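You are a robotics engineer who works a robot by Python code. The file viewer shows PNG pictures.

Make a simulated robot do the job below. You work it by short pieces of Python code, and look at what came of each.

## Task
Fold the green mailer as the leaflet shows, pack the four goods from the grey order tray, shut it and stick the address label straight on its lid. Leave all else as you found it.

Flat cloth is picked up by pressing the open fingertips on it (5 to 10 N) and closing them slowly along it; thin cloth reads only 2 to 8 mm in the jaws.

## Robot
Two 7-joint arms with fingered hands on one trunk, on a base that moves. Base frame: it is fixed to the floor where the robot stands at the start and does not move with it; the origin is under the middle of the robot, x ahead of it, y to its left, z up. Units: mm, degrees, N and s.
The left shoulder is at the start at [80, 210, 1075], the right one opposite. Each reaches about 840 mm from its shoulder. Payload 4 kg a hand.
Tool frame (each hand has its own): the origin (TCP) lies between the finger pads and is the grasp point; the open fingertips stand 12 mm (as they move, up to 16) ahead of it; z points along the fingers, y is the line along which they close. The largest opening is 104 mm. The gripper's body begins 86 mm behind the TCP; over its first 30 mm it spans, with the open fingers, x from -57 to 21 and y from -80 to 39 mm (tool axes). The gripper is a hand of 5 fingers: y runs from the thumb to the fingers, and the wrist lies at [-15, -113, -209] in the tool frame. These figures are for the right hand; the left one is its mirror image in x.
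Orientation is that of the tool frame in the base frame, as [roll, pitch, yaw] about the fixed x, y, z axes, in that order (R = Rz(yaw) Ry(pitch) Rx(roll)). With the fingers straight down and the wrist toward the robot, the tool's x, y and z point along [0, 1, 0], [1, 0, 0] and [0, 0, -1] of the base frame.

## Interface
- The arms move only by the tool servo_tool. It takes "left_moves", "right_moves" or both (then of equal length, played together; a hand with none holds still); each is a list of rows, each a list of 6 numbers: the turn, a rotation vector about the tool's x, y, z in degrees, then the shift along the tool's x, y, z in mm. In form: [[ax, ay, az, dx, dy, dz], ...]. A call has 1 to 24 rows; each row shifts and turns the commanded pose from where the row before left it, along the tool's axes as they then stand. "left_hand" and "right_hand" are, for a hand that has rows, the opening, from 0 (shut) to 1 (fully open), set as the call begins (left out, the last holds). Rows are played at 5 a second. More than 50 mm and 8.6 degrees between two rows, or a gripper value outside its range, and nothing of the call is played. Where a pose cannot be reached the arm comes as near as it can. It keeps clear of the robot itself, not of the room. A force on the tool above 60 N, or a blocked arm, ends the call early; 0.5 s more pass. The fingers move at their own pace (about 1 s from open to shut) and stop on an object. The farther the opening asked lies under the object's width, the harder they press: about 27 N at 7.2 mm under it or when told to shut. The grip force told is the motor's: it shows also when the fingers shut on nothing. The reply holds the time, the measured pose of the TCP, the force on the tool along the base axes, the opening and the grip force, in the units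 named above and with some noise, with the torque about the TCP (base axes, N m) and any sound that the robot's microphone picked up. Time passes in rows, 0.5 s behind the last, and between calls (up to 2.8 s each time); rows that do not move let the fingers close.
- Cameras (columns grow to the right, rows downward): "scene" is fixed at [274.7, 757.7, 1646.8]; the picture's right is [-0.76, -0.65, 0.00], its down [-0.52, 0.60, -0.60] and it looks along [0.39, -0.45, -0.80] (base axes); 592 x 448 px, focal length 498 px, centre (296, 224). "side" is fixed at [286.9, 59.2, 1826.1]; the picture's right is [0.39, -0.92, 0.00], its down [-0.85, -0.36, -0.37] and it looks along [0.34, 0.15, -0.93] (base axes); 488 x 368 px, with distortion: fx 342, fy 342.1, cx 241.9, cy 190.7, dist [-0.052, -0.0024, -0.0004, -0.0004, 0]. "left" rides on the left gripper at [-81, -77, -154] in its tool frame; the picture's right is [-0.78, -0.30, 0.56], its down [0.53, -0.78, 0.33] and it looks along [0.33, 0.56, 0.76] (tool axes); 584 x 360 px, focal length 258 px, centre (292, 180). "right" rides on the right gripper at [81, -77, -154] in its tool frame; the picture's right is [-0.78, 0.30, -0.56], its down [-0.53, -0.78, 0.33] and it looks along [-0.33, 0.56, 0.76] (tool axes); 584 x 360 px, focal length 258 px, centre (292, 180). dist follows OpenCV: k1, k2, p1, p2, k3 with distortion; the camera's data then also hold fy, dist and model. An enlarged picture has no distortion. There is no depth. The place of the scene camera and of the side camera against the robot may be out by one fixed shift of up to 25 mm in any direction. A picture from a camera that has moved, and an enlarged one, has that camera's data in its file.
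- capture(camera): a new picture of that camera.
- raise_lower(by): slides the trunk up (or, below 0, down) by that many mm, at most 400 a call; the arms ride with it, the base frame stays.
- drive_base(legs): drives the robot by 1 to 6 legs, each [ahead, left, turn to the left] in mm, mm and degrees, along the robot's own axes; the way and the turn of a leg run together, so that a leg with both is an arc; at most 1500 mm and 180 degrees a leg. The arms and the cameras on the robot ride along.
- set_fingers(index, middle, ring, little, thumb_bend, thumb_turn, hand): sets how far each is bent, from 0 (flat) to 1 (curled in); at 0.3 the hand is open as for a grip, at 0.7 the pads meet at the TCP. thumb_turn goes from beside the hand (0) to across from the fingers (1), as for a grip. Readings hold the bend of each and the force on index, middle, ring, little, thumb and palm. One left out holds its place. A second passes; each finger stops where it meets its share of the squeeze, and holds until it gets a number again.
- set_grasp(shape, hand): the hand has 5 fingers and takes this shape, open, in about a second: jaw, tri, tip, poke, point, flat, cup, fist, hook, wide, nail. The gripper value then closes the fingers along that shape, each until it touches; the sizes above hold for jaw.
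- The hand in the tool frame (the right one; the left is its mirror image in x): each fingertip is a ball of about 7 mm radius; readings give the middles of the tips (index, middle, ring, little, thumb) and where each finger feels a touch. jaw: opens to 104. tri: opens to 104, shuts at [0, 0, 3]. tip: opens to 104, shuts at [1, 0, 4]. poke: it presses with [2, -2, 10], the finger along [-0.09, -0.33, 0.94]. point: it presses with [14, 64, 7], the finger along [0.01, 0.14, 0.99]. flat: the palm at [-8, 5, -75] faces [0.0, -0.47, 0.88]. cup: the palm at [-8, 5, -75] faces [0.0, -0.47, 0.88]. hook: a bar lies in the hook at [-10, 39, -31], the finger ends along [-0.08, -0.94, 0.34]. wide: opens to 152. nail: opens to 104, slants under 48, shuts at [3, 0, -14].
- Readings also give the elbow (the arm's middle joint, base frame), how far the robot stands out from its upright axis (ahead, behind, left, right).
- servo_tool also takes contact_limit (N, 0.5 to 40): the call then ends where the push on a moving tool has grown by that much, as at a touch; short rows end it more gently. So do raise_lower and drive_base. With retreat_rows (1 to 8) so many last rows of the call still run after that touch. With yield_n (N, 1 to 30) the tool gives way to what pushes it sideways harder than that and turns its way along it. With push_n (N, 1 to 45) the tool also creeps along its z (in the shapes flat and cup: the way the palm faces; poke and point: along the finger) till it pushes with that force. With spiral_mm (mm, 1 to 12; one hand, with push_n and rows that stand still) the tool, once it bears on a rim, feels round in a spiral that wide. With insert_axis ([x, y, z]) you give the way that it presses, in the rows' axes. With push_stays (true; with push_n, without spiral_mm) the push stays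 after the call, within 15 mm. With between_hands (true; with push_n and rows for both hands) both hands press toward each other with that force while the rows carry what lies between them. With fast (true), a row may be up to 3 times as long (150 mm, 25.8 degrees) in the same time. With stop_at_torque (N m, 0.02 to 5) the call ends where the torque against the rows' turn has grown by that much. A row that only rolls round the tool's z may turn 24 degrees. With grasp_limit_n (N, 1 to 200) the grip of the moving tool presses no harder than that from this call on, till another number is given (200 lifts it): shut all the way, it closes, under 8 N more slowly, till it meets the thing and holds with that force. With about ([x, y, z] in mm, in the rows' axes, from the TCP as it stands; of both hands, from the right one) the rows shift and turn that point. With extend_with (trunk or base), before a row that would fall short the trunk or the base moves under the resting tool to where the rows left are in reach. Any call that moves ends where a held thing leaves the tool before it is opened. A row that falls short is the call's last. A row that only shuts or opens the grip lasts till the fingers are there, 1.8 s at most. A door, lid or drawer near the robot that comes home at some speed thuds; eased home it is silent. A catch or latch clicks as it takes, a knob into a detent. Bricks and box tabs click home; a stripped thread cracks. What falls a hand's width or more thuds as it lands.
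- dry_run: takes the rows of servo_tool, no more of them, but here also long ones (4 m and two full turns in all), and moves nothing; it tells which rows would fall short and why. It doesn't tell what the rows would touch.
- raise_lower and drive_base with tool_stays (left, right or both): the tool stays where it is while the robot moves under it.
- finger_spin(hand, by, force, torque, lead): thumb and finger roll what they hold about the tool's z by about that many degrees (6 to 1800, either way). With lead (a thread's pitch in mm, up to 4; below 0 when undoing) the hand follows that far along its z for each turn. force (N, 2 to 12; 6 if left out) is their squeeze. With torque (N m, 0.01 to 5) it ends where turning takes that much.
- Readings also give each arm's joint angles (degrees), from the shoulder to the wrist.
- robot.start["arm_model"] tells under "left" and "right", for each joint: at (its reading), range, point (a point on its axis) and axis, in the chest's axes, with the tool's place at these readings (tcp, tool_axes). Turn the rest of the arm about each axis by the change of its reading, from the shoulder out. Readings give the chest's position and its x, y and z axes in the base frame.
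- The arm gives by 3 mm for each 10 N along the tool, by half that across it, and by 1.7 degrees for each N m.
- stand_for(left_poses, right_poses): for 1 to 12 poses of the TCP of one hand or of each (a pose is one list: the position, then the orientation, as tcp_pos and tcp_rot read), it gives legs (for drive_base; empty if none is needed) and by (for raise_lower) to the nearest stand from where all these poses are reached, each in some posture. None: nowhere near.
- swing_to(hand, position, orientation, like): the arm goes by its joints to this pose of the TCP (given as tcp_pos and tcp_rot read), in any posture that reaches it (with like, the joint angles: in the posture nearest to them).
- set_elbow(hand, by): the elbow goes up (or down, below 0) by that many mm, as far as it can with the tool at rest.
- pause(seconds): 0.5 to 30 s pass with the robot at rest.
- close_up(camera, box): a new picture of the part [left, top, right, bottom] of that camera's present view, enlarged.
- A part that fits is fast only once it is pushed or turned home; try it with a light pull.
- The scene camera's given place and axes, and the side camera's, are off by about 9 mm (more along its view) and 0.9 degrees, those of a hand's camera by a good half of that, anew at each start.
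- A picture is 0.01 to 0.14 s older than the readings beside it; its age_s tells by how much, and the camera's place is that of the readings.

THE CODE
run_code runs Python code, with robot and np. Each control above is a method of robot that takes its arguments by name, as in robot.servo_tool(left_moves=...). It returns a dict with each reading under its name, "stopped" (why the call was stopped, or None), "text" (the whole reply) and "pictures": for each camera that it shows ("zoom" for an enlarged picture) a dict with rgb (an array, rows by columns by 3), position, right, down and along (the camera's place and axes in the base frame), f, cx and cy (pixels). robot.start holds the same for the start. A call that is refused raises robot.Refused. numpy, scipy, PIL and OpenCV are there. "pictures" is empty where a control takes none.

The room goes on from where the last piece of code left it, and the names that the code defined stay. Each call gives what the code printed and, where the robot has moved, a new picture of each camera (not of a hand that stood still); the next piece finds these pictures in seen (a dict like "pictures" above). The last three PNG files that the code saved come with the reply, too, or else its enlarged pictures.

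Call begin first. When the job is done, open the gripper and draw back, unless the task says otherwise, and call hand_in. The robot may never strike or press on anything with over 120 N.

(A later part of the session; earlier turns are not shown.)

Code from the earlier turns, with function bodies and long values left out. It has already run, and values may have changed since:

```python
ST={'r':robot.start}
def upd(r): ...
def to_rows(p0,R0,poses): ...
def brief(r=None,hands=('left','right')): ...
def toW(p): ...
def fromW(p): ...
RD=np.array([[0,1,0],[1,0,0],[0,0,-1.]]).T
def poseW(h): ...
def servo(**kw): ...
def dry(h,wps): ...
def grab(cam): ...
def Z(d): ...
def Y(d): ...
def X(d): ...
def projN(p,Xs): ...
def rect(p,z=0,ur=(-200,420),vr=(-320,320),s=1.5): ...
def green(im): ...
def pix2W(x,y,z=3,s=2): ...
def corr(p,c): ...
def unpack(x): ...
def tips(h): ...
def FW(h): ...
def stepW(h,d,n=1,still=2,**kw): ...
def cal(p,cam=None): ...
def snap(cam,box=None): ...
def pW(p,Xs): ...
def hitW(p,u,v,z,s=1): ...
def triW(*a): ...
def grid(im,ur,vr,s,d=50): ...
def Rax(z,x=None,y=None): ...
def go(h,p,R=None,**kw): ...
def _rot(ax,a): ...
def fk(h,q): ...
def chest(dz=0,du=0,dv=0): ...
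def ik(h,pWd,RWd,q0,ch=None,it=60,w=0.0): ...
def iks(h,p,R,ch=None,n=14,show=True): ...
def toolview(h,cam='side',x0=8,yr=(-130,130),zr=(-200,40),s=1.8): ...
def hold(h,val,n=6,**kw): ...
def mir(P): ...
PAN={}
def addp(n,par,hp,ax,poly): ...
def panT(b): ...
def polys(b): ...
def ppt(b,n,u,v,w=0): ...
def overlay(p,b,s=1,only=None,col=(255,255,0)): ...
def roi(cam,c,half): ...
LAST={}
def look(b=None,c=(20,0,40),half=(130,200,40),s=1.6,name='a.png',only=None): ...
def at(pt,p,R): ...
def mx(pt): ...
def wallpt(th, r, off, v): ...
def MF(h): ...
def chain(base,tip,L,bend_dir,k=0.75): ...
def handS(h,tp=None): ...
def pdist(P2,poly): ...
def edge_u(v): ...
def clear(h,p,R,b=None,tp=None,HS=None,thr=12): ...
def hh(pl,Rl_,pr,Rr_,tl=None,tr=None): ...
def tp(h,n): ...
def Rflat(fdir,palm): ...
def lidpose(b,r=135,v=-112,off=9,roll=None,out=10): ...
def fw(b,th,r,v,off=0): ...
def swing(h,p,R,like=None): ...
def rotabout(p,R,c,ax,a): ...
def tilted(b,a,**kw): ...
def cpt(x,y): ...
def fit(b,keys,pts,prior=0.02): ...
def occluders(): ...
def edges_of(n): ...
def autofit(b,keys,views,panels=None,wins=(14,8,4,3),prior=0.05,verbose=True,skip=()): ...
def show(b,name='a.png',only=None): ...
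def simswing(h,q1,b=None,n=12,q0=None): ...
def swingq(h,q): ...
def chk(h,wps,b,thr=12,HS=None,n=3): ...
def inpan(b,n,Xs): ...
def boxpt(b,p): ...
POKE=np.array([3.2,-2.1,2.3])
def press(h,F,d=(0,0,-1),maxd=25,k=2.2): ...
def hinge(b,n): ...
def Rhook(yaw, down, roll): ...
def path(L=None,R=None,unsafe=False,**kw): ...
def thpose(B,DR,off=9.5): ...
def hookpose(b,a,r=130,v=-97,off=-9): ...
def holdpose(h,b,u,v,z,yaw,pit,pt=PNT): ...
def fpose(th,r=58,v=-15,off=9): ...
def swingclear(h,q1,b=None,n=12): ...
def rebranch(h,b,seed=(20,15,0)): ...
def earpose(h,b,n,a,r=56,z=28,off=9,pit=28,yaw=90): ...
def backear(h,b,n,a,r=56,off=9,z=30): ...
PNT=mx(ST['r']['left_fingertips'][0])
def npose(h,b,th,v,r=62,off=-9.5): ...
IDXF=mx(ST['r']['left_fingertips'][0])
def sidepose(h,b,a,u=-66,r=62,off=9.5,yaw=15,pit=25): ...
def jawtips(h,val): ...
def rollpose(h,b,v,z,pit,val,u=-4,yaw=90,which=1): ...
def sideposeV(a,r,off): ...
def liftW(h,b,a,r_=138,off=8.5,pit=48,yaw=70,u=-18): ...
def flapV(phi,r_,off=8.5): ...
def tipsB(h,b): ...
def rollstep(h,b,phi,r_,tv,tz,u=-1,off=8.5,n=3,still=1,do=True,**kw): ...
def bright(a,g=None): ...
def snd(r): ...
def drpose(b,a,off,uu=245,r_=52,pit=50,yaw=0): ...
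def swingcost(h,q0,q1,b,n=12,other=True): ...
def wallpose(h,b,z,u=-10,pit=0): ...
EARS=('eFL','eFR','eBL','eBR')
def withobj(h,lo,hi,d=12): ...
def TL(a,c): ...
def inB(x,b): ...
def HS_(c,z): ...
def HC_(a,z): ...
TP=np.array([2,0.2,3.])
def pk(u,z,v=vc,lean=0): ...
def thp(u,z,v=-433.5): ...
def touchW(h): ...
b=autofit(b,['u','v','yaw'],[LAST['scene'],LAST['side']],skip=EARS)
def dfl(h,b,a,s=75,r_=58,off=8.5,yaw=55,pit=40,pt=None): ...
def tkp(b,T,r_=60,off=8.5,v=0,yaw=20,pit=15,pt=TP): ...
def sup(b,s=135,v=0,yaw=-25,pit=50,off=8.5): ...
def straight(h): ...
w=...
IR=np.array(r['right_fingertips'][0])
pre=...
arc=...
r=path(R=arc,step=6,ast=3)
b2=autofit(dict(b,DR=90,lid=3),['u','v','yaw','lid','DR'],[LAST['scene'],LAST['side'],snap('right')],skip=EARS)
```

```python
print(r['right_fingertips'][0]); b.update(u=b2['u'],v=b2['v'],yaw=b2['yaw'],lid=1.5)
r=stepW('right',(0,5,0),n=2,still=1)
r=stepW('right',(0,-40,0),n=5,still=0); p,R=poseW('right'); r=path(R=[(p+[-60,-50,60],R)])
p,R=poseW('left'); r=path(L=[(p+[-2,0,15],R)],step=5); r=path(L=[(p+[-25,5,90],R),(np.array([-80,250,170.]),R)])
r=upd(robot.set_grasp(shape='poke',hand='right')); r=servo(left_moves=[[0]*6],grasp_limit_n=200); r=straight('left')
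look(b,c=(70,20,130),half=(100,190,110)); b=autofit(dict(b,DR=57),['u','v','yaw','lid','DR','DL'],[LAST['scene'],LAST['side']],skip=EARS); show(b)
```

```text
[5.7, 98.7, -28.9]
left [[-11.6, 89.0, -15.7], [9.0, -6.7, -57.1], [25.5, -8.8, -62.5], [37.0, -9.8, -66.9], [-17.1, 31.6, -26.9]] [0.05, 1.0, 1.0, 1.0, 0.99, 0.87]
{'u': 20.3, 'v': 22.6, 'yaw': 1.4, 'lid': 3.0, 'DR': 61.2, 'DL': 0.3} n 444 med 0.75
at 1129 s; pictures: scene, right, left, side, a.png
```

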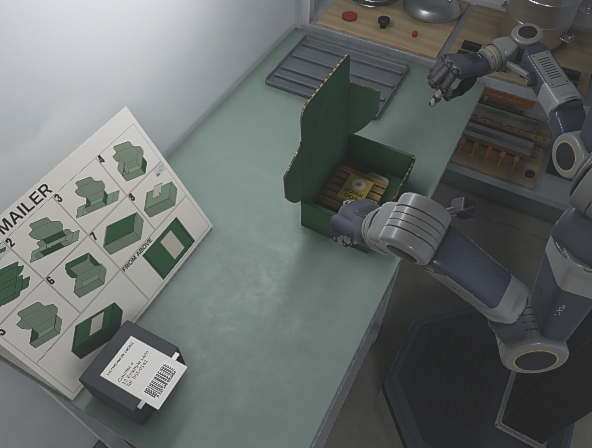

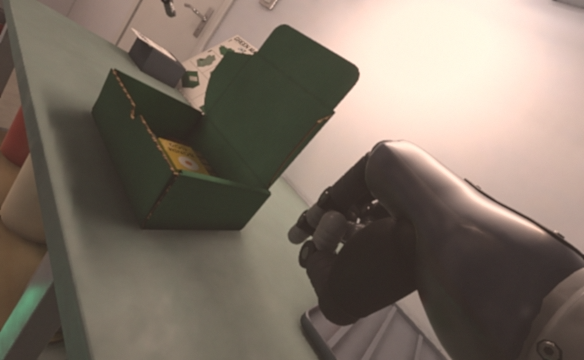

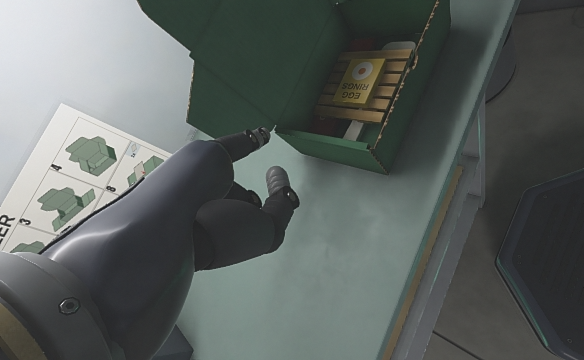

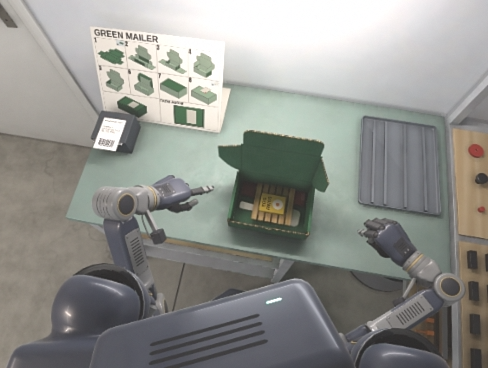

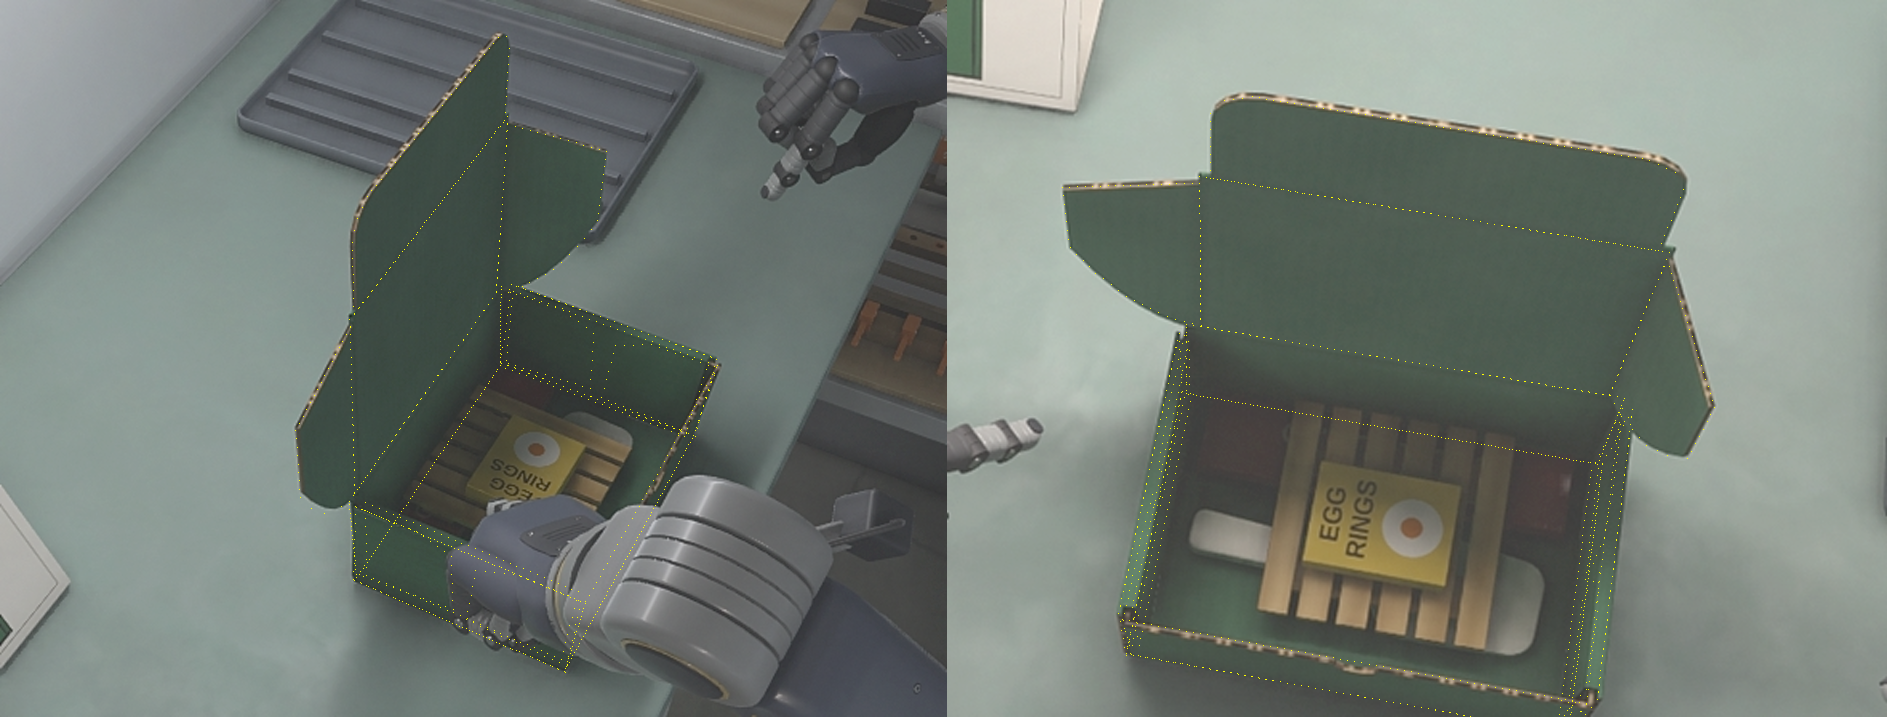

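```python
for i in range(2):
    r=robot.set_fingers(index=0,hand='left'); upd(r)
print(tips('left'),tips('right'),IDXF,IR,POKE,TP,PNT)
print(poseW('left'),poseW('right'))
look(b,c=(70,20,130),half=(100,190,110))
for k,v in PAN.items(): print(k,v['par'],v.get('ax'),v.get('hp'),np.array(v['poly']).round().tolist())
```

```text
[[-11.7 181.3 193.5]
 [-81.1 261.7 223.9]
 [-72.6 276.1 229.2]
 [-66.3 285.8 233.5]
 [-66.8 217.2 194.4]] [[ -35.3 -224.3  123.7]
 [ -48.1 -259.8  160.3]
 [ -40.2 -275.5  164. ]
 [ -34.4 -286.7  168.3]
 [ -57.  -246.4  155.9]] [ 11.   94.3 -21. ] [ 11.5  98.3 -25.8] [ 3.2 -2.1  2.3] [2.  0.2 3. ] [13.8 62.3 -0.3]
(array([-80.8, 249.8, 166.9]), array([[ 0.6,  0.8,  0. ],
       [ 0.8, -0.6, -0. ],
       [-0. ,  0. , -1. ]])) (array([ -34.3, -228.5,  126.5]), array([[-0.8,  0.5,  0.4],
       [ 0.6,  0.6,  0.5],
       [-0. ,  0.6, -0.8]]))
base None None None [[-77.0, -118.0, 0.0], [76.0, -118.0, 0.0], [76.0, 118.0, 0.0], [-77.0, 118.0, 0.0]]
F base [0. 1. 0.] [-77.   0.   0.] [[-77.0, -115.0, 0.0], [-77.0, 115.0, 0.0], [-152.0, 115.0, 0.0], [-152.0, -115.0, 0.0]]
B base [ 0. -1.  0.] [76.  0.  0.] [[76.0, -115.0, 0.0], [76.0, 115.0, 0.0], [152.0, 115.0, 0.0], [152.0, -115.0, 0.0]]
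lid B [ 0. -1.  0.] [152.   0.   0.] [[152.0, -107.0, 0.0], [152.0, 107.0, 0.0], [300.0, 107.0, 0.0], [300.0, -107.0, 0.0]]
T lid [ 0. -1.  0.] [300.   0.   0.] [[300.0, -102.0, 0.0], [300.0, 102.0, 0.0], [352.0, 102.0, 0.0], [364.0, 96.0, 0.0], [370.0, 84.0, 0.0], [370.0, -84.0, 0.0], [364.0, -96.0, 0.0], [352.0, -102.0, 0.0]]
eFL F [1. 0. 0.] [  0. 115.   0.] [[-80.0, 115.0, 0.0], [-80.0, 187.0, 0.0], [-134.0, 187.0, 0.0], [-147.0, 163.0, 0.0], [-150.0, 115.0, 0.0]]
eBL B [1. 0. 0.] [  0. 115.   0.] [[80.0, 115.0, 0.0], [80.0, 187.0, 0.0], [133.0, 187.0, 0.0], [146.0, 163.0, 0.0], [149.0, 115.0, 0.0]]
SL base [1. 0. 0.] [  0.  117.5   0. ] [[-78.0, 118.0, 0.0], [77.0, 118.0, 0.0], [77.0, 194.0, 0.0], [-78.0, 194.0, 0.0]]
PL SL [1. 0. 0.] [  0. 194.   0.] [[-74.0, 194.0, 0.0], [73.0, 194.0, 0.0], [73.0, 200.0, 0.0], [-74.0, 200.0, 0.0]]
IL PL [1. 0. 0.] [  0. 200.   0.] [[-74.0, 200.0, 0.0], [73.0, 200.0, 0.0], [70.0, 274.0, 0.0], [-72.0, 274.0, 0.0]]
DL lid [1. 0. 0.] [  0. 107.   0.] [[153.0, 107.0, 0.0], [157.0, 125.0, 0.0], [172.0, 146.0, 0.0], [192.0, 161.0, 0.0], [214.0, 173.0, 0.0], [271.0, 173.0, 0.0], [294.0, 107.0, 0.0]]
eFR F [-1.  0.  0.] [   0. -115.    0.] [[-80.0, -115.0, 0.0], [-80.0, -187.0, 0.0], [-134.0, -187.0, 0.0], [-147.0, -163.0, 0.0], [-150.0, -115.0, 0.0]]
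eBR B [-1.  0.  0.] [   0. -115.    0.] [[80.0, -115.0, 0.0], [80.0, -187.0, 0.0], [133.0, -187.0, 0.0], [146.0, -163.0, 0.0], [149.0, -115.0, 0.0]]
SR base [-1.  0.  0.] [   0.  -117.5    0. ] [[-78.0, -118.0, 0.0], [77.0, -118.0, 0.0], [77.0, -194.0, 0.0], [-78.0, -194.0, 0.0]]
PR SR [-1.  0.  0.] [   0. -194.    0.] [[-74.0, -194.0, 0.0], [73.0, -194.0, 0.0], [73.0, -200.0, 0.0], [-74.0, -200.0, 0.0]]
IR PR [-1.  0.  0.] [   0. -200.    0.] [[-74.0, -200.0, 0.0], [73.0, -200.0, 0.0], [70.0, -274.0, 0.0], [-72.0, -274.0, 0.0]]
DR lid [-1.  0.  0.] [   0. -107.    0.] [[153.0, -107.0, 0.0], [157.0, -125.0, 0.0], [172.0, -146.0, 0.0], [192.0, -161.0, 0.0], [214.0, -173.0, 0.0], [271.0, -173.0, 0.0], [294.0, -107.0, 0.0]]
at 1131 s; pictures: scene, left, side, a.png
```

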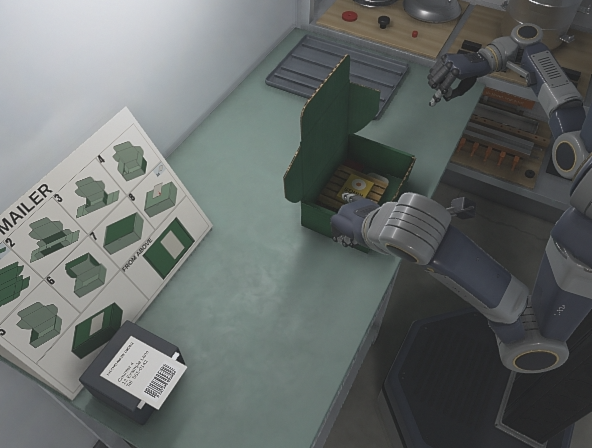

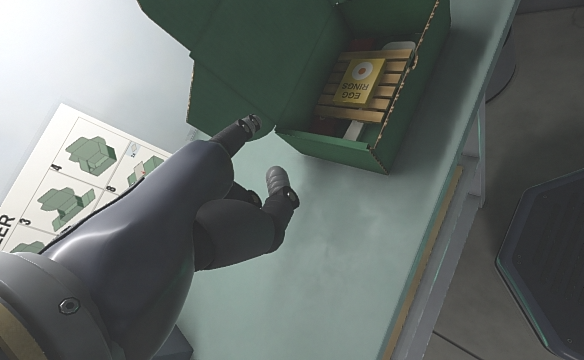

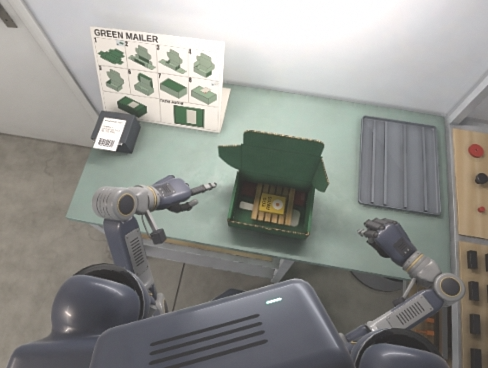

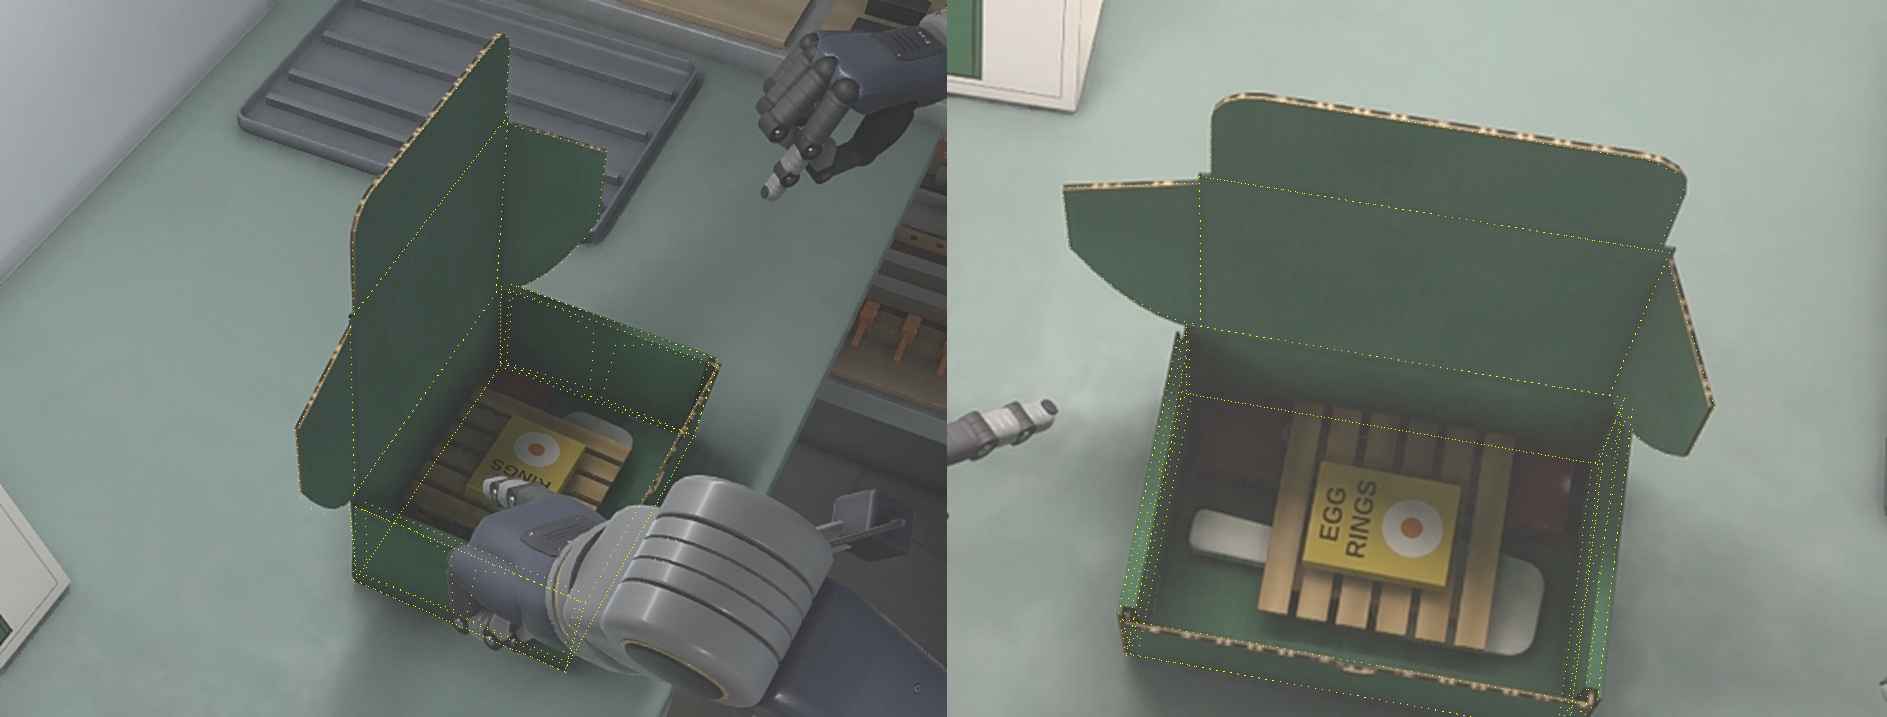

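```python
print(ST['r']['left_fingertips'],ST['r']['right_fingertips'])
IL_=np.array(ST['r']['left_fingertips'][0],float); IL_[0]*=-1; print(IL_)
wr=[holdpose('right',b,5,-5,130,40,0,POKE),holdpose('right',b,18,-5,60,40,0,POKE),holdpose('right',b,24,-5,47,40,0,POKE)]
chk('right',wr,b,n=6)
wl=[dfl('left',b,0,80,110,-20,55,pt=IL_),dfl('left',b,0,75,95,16,62,pt=IL_),dfl('left',b,0,75,58,17,62,pt=IL_)]
chk('left',wl,b,n=6)
for w in wl: print(hh(*w,*wr[-1]))
for a,r_,off,yaw in [(12,57,13,62),(25,57,11,60),(38,57,9.5,58),(50,57,8.5,55),(70,55,8.5,50),(94,55,8.5,50)]:
    w=dfl('left',b,a,75,r_,off,yaw,pt=IL_); print(a,w[0].round(),clear('left',*w,dict(b,DL=a)),hh(*w,*wr[-1]))
```

```text
[[-11.2, 97.0, -25.0], [9.0, -6.7, -57.1], [25.5, -8.8, -62.5], [37.0, -9.8, -66.9], [-17.1, 31.6, -26.9]] [[3.4, 0.3, 3.8], [-8.9, -3.8, -47.1], [-24.9, -7.2, -54.6], [-36.5, -8.5, -61.1], [6.4, -2.8, -40.7]]
[ 11.2  97.  -25. ]
right every row is in reach | {'lid': (1.3, 'lit1', [48.0, 17.0, 49.0]), 'B': (11.6, 'rng1', [48.0, 17.0, 49.0])}
left every row is in reach | {'DL': (1.8, 'idx2', [101.0, 246.0, 70.0])}
(np.float64(178.6), 'idx3', 'idx1')
(np.float64(170.7), 'idx3', 'idx1')
(np.float64(136.6), 'idx3', 'idx1')
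12 [ 85. 246.  70.] {'DL': (0.8, 'idx2')} (np.float64(131.7), 'idx3', 'idx1')
25 [ 68. 243.  71.] {'DL': (1.1, 'idx3')} (np.float64(126.2), 'idx3', 'idx1')
38 [ 52. 237.  72.] {'DL': (0.8, 'idx3')} (np.float64(118.8), 'idx3', 'idx1')
50 [ 39. 227.  72.] {'DL': (-0.2, 'idx3')} (np.float64(110.7), 'idx3', 'idx1')
70 [ 24. 208.  73.] {'DL': (-0.2, 'idx3')} (np.float64(94.9), 'idx3', 'idx1')
94 [ 18. 186.  73.] {'DL': (-0.2, 'idx3')} (np.float64(73.7), 'idx3', 'palm')
at 1131 s; pictures: scene, side
```

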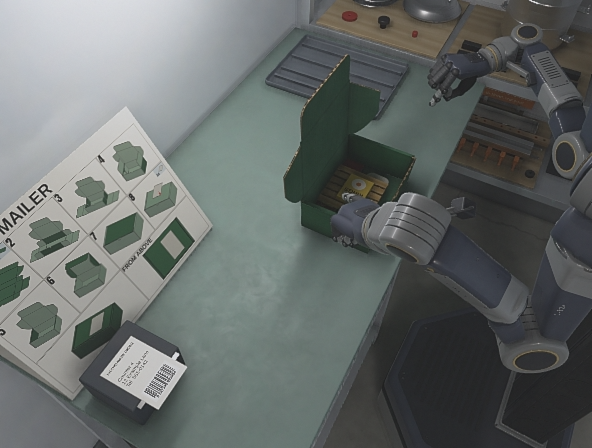

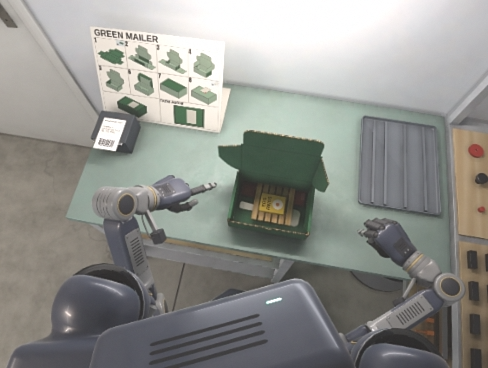

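```python
w0=holdpose('right',b,-40,-60,140,45,15,POKE)
chk('right',[w0]+wr,b,n=6,thr=25)
r=path(R=[w0,wr[0],wr[1]],step=20); brief(r,['right'])
r=path(L=wl[:2],step=20); brief(r,['left'])
look(b,c=(70,20,130),half=(100,190,110))
```

```text
right every row is in reach | {'lid': (1.3, 'lit1', [48.0, 17.0, 49.0]), 'T': (24.0, 'lit1', [29.0, 17.0, 132.0]), 'B': (11.6, 'rng1', [48.0, 17.0, 49.0])}
R W [40.3 18.5 65.9] rot [179.9  -0.1 142.2] F [ 0.7 -1.   0.3] w 0.2 ff [0.0, 0.1, 0.1, 0.0, 0.0, 0.0] j [20, 22, -52, 92, 22, -68, -6]
L W [ 99.3 284.1  70. ] rot [140.2  -0.1  40.3] F [-0.6 -0.1  1. ] w 50.7 ff [0.0, 0.0, 0.1, 0.0, 0.0, 0.0] j [52, 34, -35, 49, 97, -84, -101]
at 1139 s; pictures: scene, right, left, side, a.png
```

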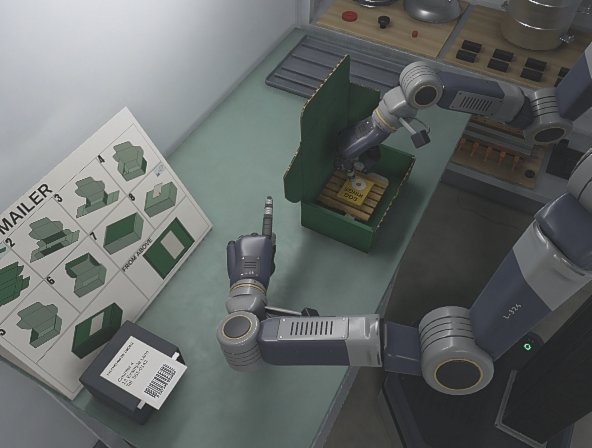

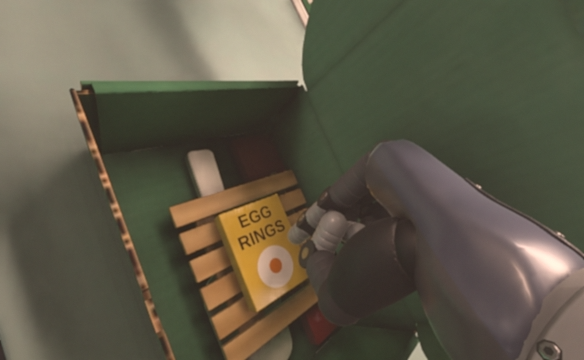

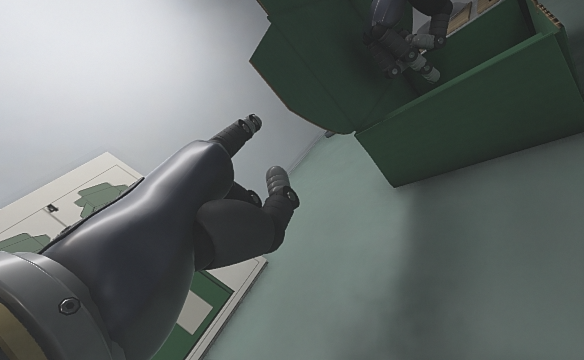

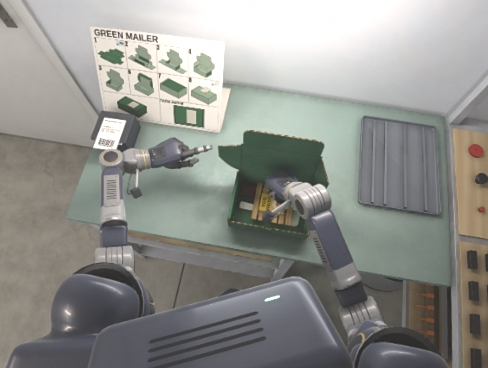

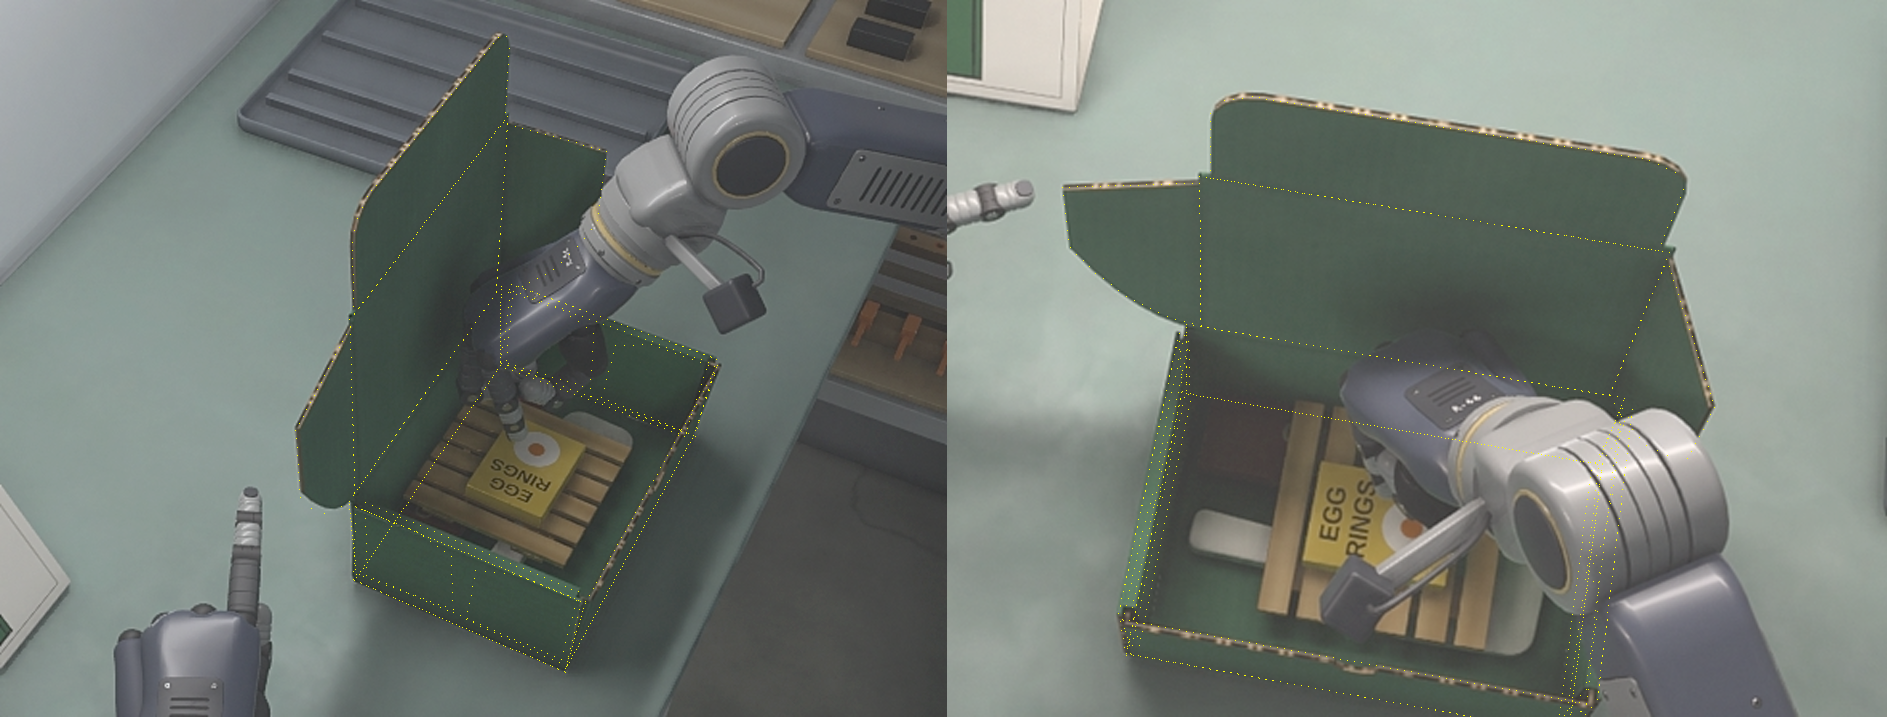

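```python
r=path(R=[wr[2]],step=6); brief(r,['right'])
r=stepW('right',(0,0,-10),n=5,contact_limit=2.5); brief(r,['right'])
press('right',13)
r=path(L=wl[2:],step=8,contact_limit=4); brief(r,['left'])
look(b,c=(70,20,130),half=(100,190,110))
```

```text
R W [47.4 17.5 49.3] rot [-179.9   -0.1  142.2] F [-0.9 -0.1  0.5] w 0.2 ff [0.1, 0.0, 0.1, 0.0, 0.0, 0.1] j [21, 22, -54, 89, 23, -65, -7]
extra {'stopped in row 4 (right hand)': "the force on the tool changed by as much as was asked; the commanded pose now lies on the row's line, as far along as the tool got"}
R W [47.8 18.1 46.4] rot [-180.    -0.1  142.2] F [ 0.  -0.3 -0.1] w 0.2 ff [0.1, 0.0, 0.0, 0.0, 0.0, 0.0] j [21, 22, -54, 88, 23, -65, -8]
STOPPED: stopped in row 4 (right hand): the force on the tool changed by as much as was asked; the commanded pose now lies on the row's line, as far along as the tool got
press right moved 7.9 F [-0.3  1.5 11.9] ff [12.8, 0.0, 0.0, 0.0, 0.0, 0.1]
L W [102.5 246.5  69.7] rot [140.2   0.   40.3] F [ 0.4 -0.4  0.1] w 50.7 ff [0.0, 0.0, 0.2, 0.0, 0.0, 0.0] j [50, 30, -36, 54, 95, -80, -98]
at 1145 s; pictures: scene, right, left, side, a.png
```

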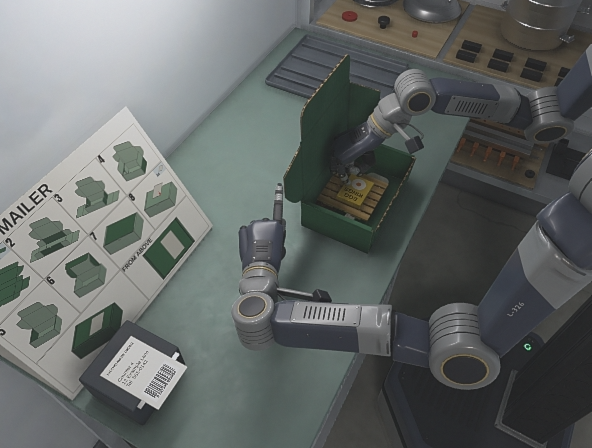

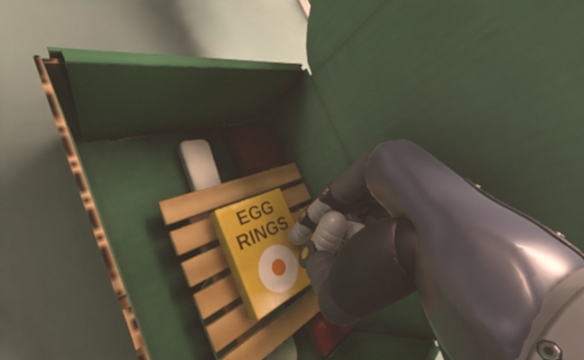

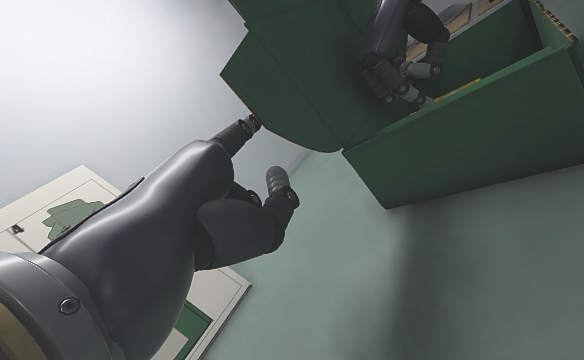

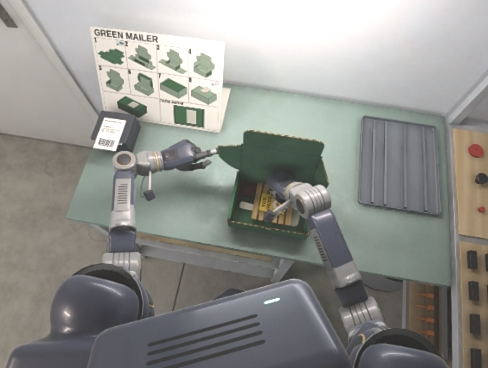

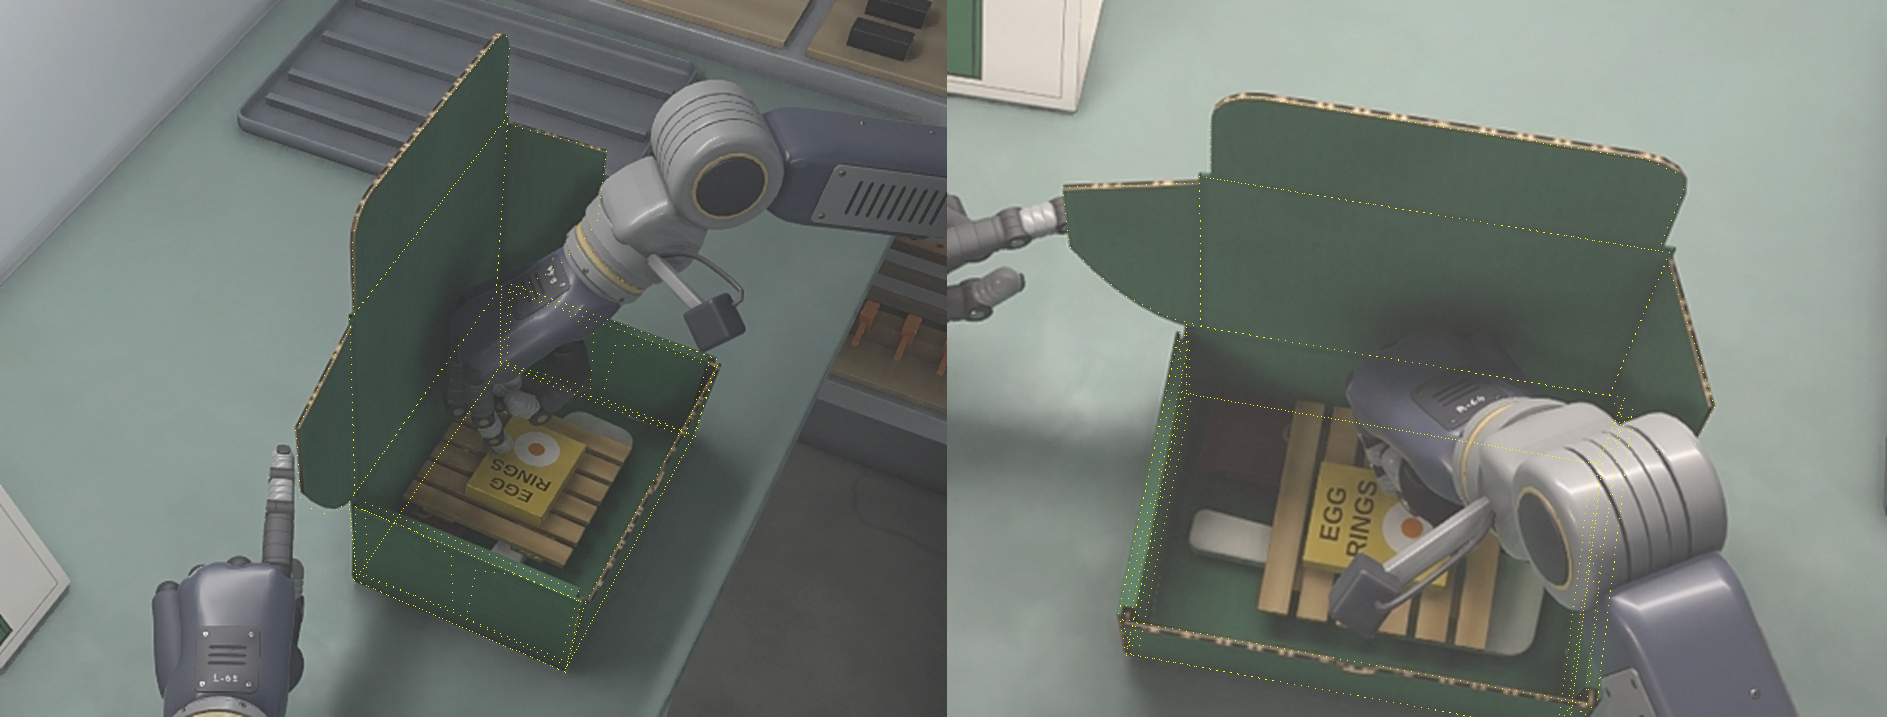

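```python
w=[dfl('left',b,a,75,r_,off,yaw,pt=IL_) for a,r_,off,yaw in [(12,55,13,62),(25,55,11,60),(38,56,9.5,58),(50,56,8.5,55)]]
r=path(L=w,step=6,ast=3); brief(r)
look(b,c=(70,20,130),half=(100,190,110))
b2=autofit(dict(b,DL=40),['lid','DL'],[LAST['scene'],LAST['side']],skip=EARS); show(b2)
```

```text
L W [ 38.2 226.7  73.2] rot [139.9   0.5  47.4] F [1.4 1.3 0.5] w 48.4 ff [1.5, 0.0, 0.0, 0.0, 0.0, 0.0] j [62, 11, -34, 77, 84, -81, -92]
R W [49.  17.1 42.9] rot [179.7   0.  142.2] F [-2.3 -1.   7.7] w 0.2 ff [7.7, 0.1, 0.0, 1.1, 0.0, 0.0] j [21, 22, -54, 88, 23, -64, -8]
{'lid': 5.6, 'DL': 42.2} n 410 med 0.75
at 1148 s; pictures: scene, left, side, a.png
```

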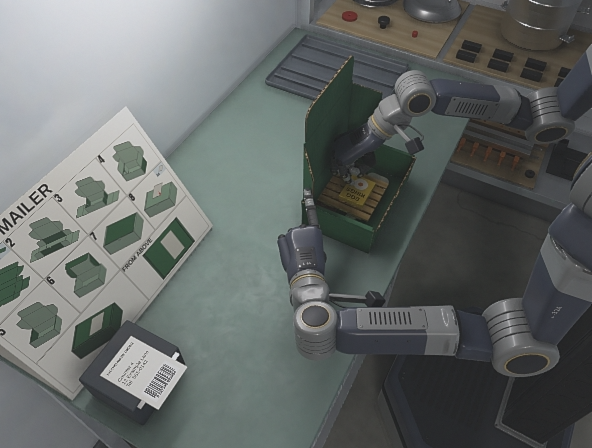

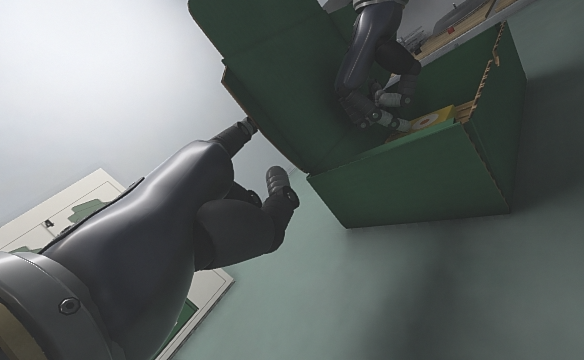

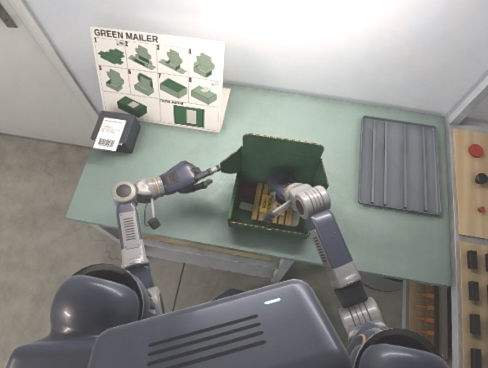

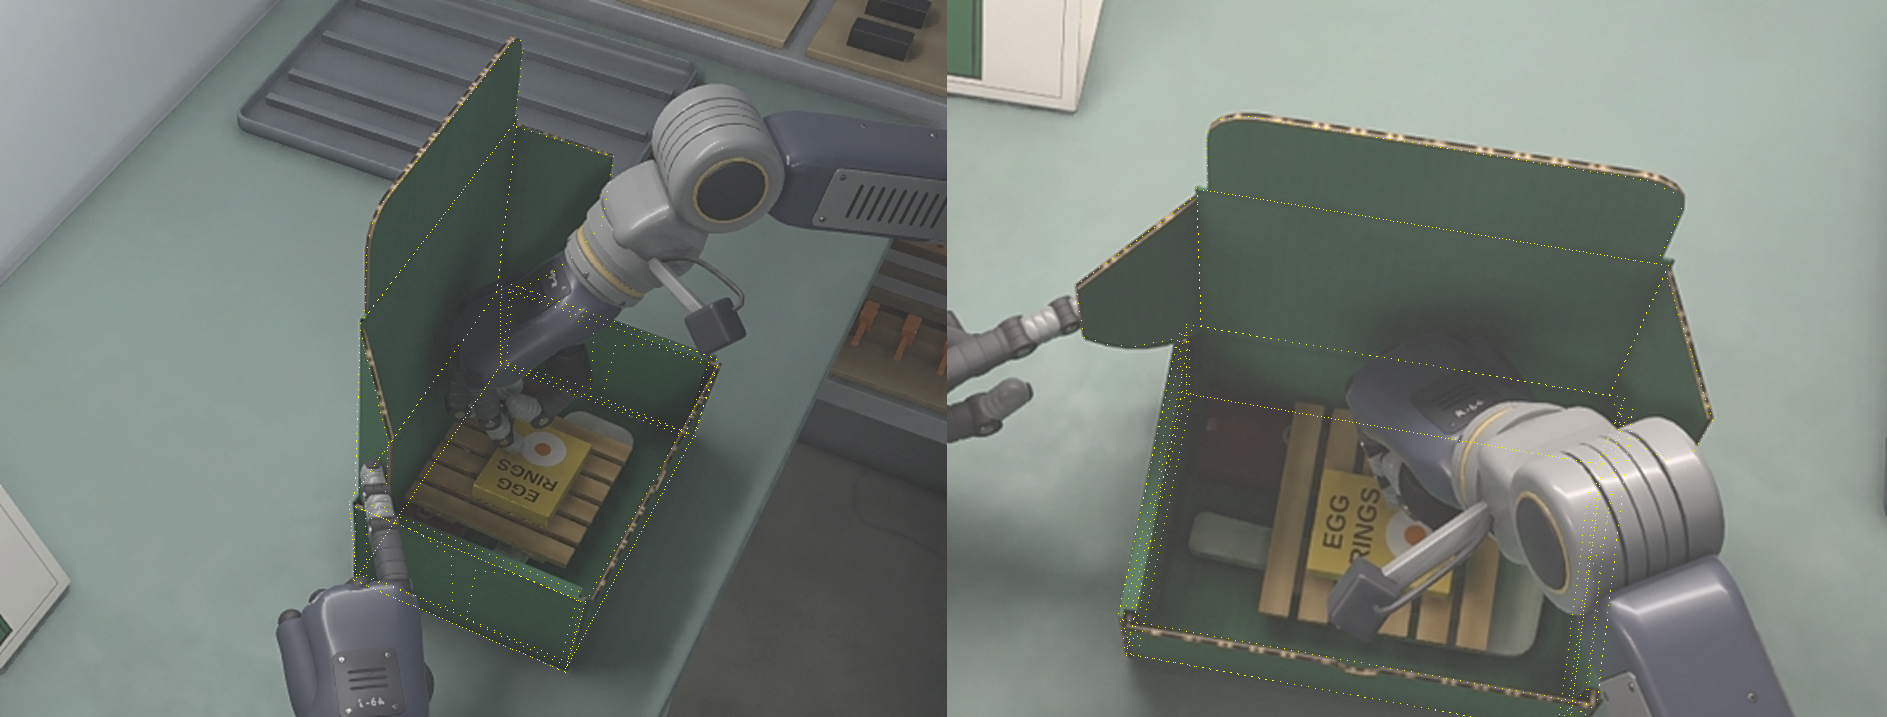

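```python
r=stepW('right',(0,0,-2),n=2,still=2); brief(r,['right'])
bb=dict(b,lid=5.3)
w=[dfl('left',bb,a,75,r_,off,yaw,pt=IL_) for a,r_,off,yaw in [(55,55,8.5,53),(65,55,8.5,51),(75,55,8.5,50),(85,55,8.5,50),(94,55,8.5,50)]]
r=path(L=w,step=6,ast=3); brief(r)
look(b,c=(70,20,130),half=(100,190,110))
b2=autofit(dict(bb,DL=85),['lid','DL','v','yaw'],[LAST['scene'],LAST['side']],skip=EARS); show(b2)
```

```text
R W [49.6 17.5 42.7] rot [179.6  -0.1 142.1] F [-0.1  0.1 10.5] w 0.2 ff [10.2, 0.0, 0.1, 2.0, 0.0, 0.0] j [21, 22, -53, 88, 23, -63, -8]
L W [ 13.  186.6  69.9] rot [139.6   0.2  52. ] F [-0.1  2.5  0.6] w 44.8 ff [1.8, 0.1, 0.1, 0.1, 0.0, 0.1] j [63, -2, -33, 87, 77, -78, -92]
R W [48.3 17.4 46.6] rot [179.3  -0.1 142.1] F [-5.1 -1.6 17.3] w 0.2 ff [18.6, 0.0, 0.0, 0.1, 0.0, 0.1] j [21, 22, -53, 88, 23, -64, -8]
{'lid': 5.1, 'DL': 92.2, 'v': 22.0, 'yaw': 2.0} n 412 med 0.86
at 1152 s; pictures: scene, right, left, side, a.png
```

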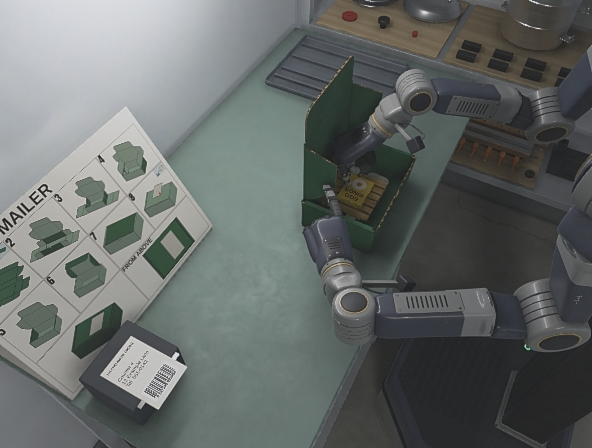

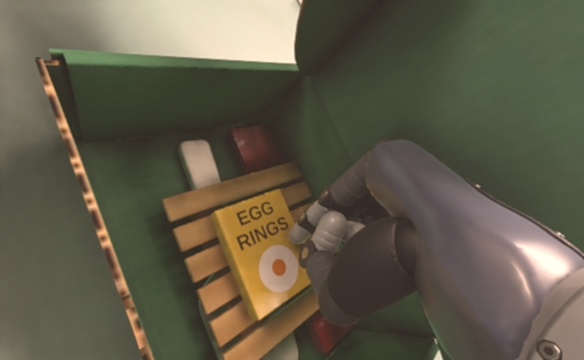

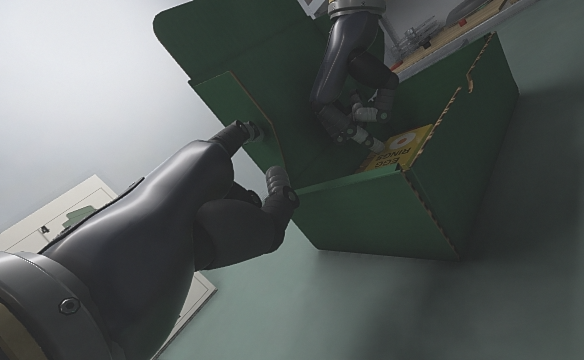

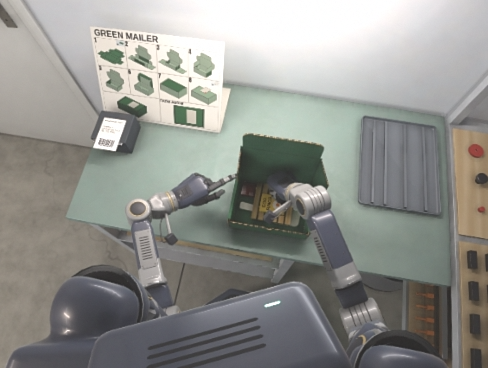

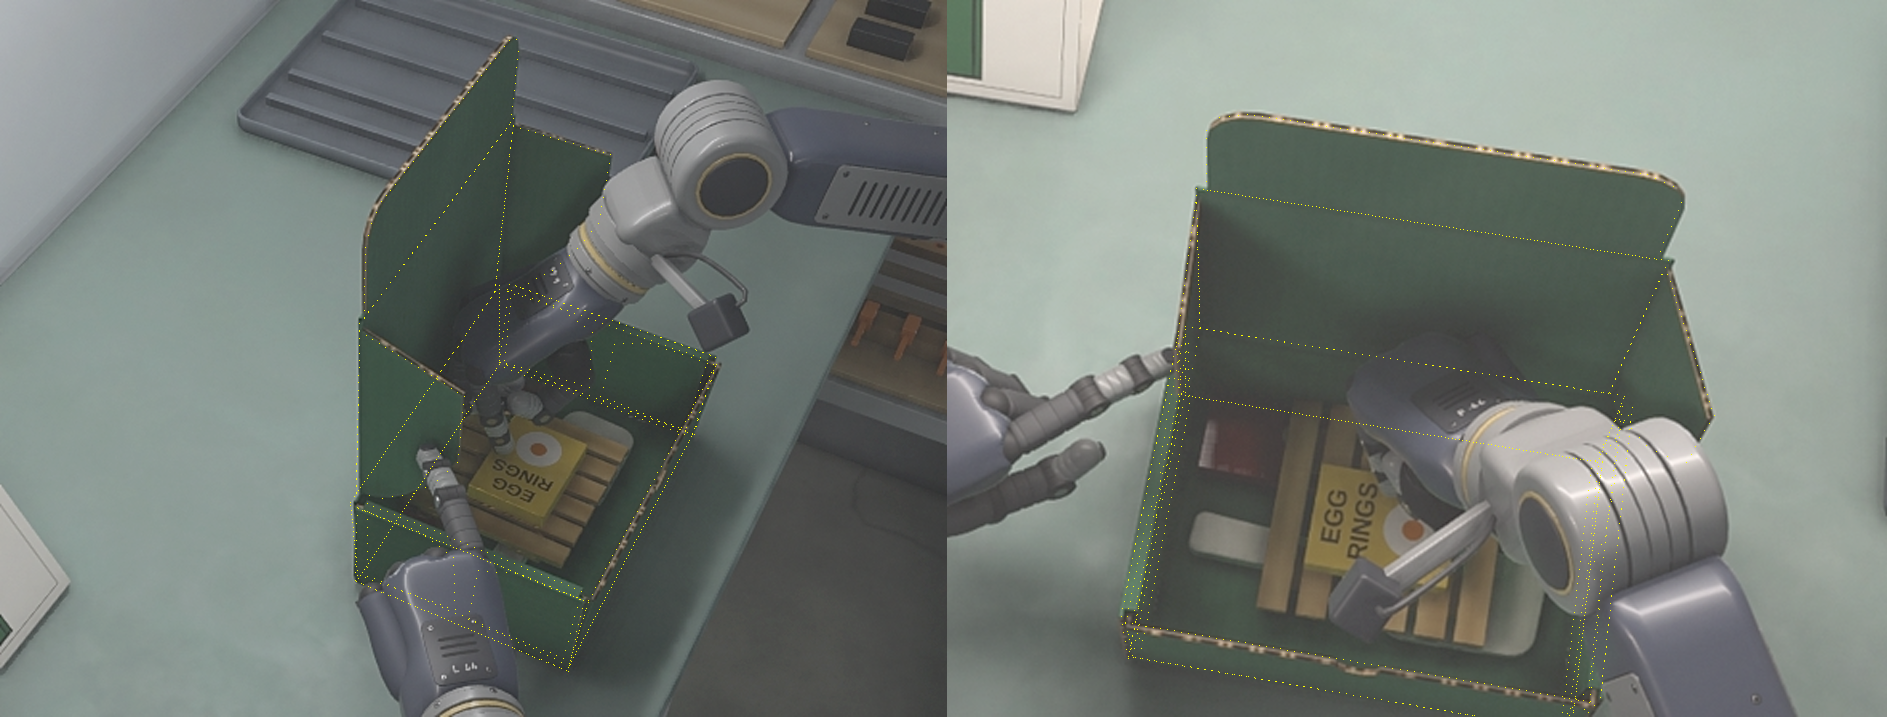

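```python
w=[dfl('left',bb,85,75,55,8.5,50,pt=IL_),dfl('left',bb,70,75,58,12,50,pt=IL_),dfl('left',bb,55,75,65,30,50,pt=IL_)]
r=path(L=w,step=8,ast=4); brief(r)
r=path(R=[holdpose('right',b,20,-5,56,40,0,POKE),holdpose('right',b,5,-5,100,40,0,POKE)],step=10); brief(r)
look(b,c=(70,20,130),half=(100,190,110))
b=autofit(dict(b,DL=62),['lid','DL','DR','v','yaw','u'],[LAST['scene'],LAST['side']],skip=EARS); show(b)
```

```text
L W [ 33.6 243.   69.5] rot [140.5  -0.4  52.2] F [0.2 0.2 0.1] w 50.5 ff [0.1, 0.0, 0.0, 0.0, 0.0, 0.0] j [63, 8, -32, 79, 81, -80, -92]
R W [48.6 18.  46.3] rot [179.2  -0.1 142.2] F [-1.8  0.3 16.7] w 0.2 ff [16.4, 0.0, 0.1, 0.0, 0.0, 0.0] j [21, 22, -53, 88, 23, -63, -8]
L W [ 33.8 243.2  69. ] rot [140.6  -0.4  52.1] F [ 1.1 -1.3  0. ] w 50.5 ff [0.0, 0.0, 0.1, 0.0, 0.1, 0.0] j [63, 7, -31, 80, 81, -80, -92]
R W [31.  16.3 93.3] rot [-179.4    0.4  142.2] F [ 0.   0.2 -0.6] w 0.2 ff [0.0, 0.1, 0.0, 0.0, 0.0, 0.0] j [20, 23, -53, 97, 22, -74, -4]
{'lid': 1.2, 'DL': 63.7, 'DR': 59.5, 'v': 22.5, 'yaw': 1.6, 'u': 19.7} n 445 med 0.66
at 1158 s; pictures: scene, right, left, side, a.png
```

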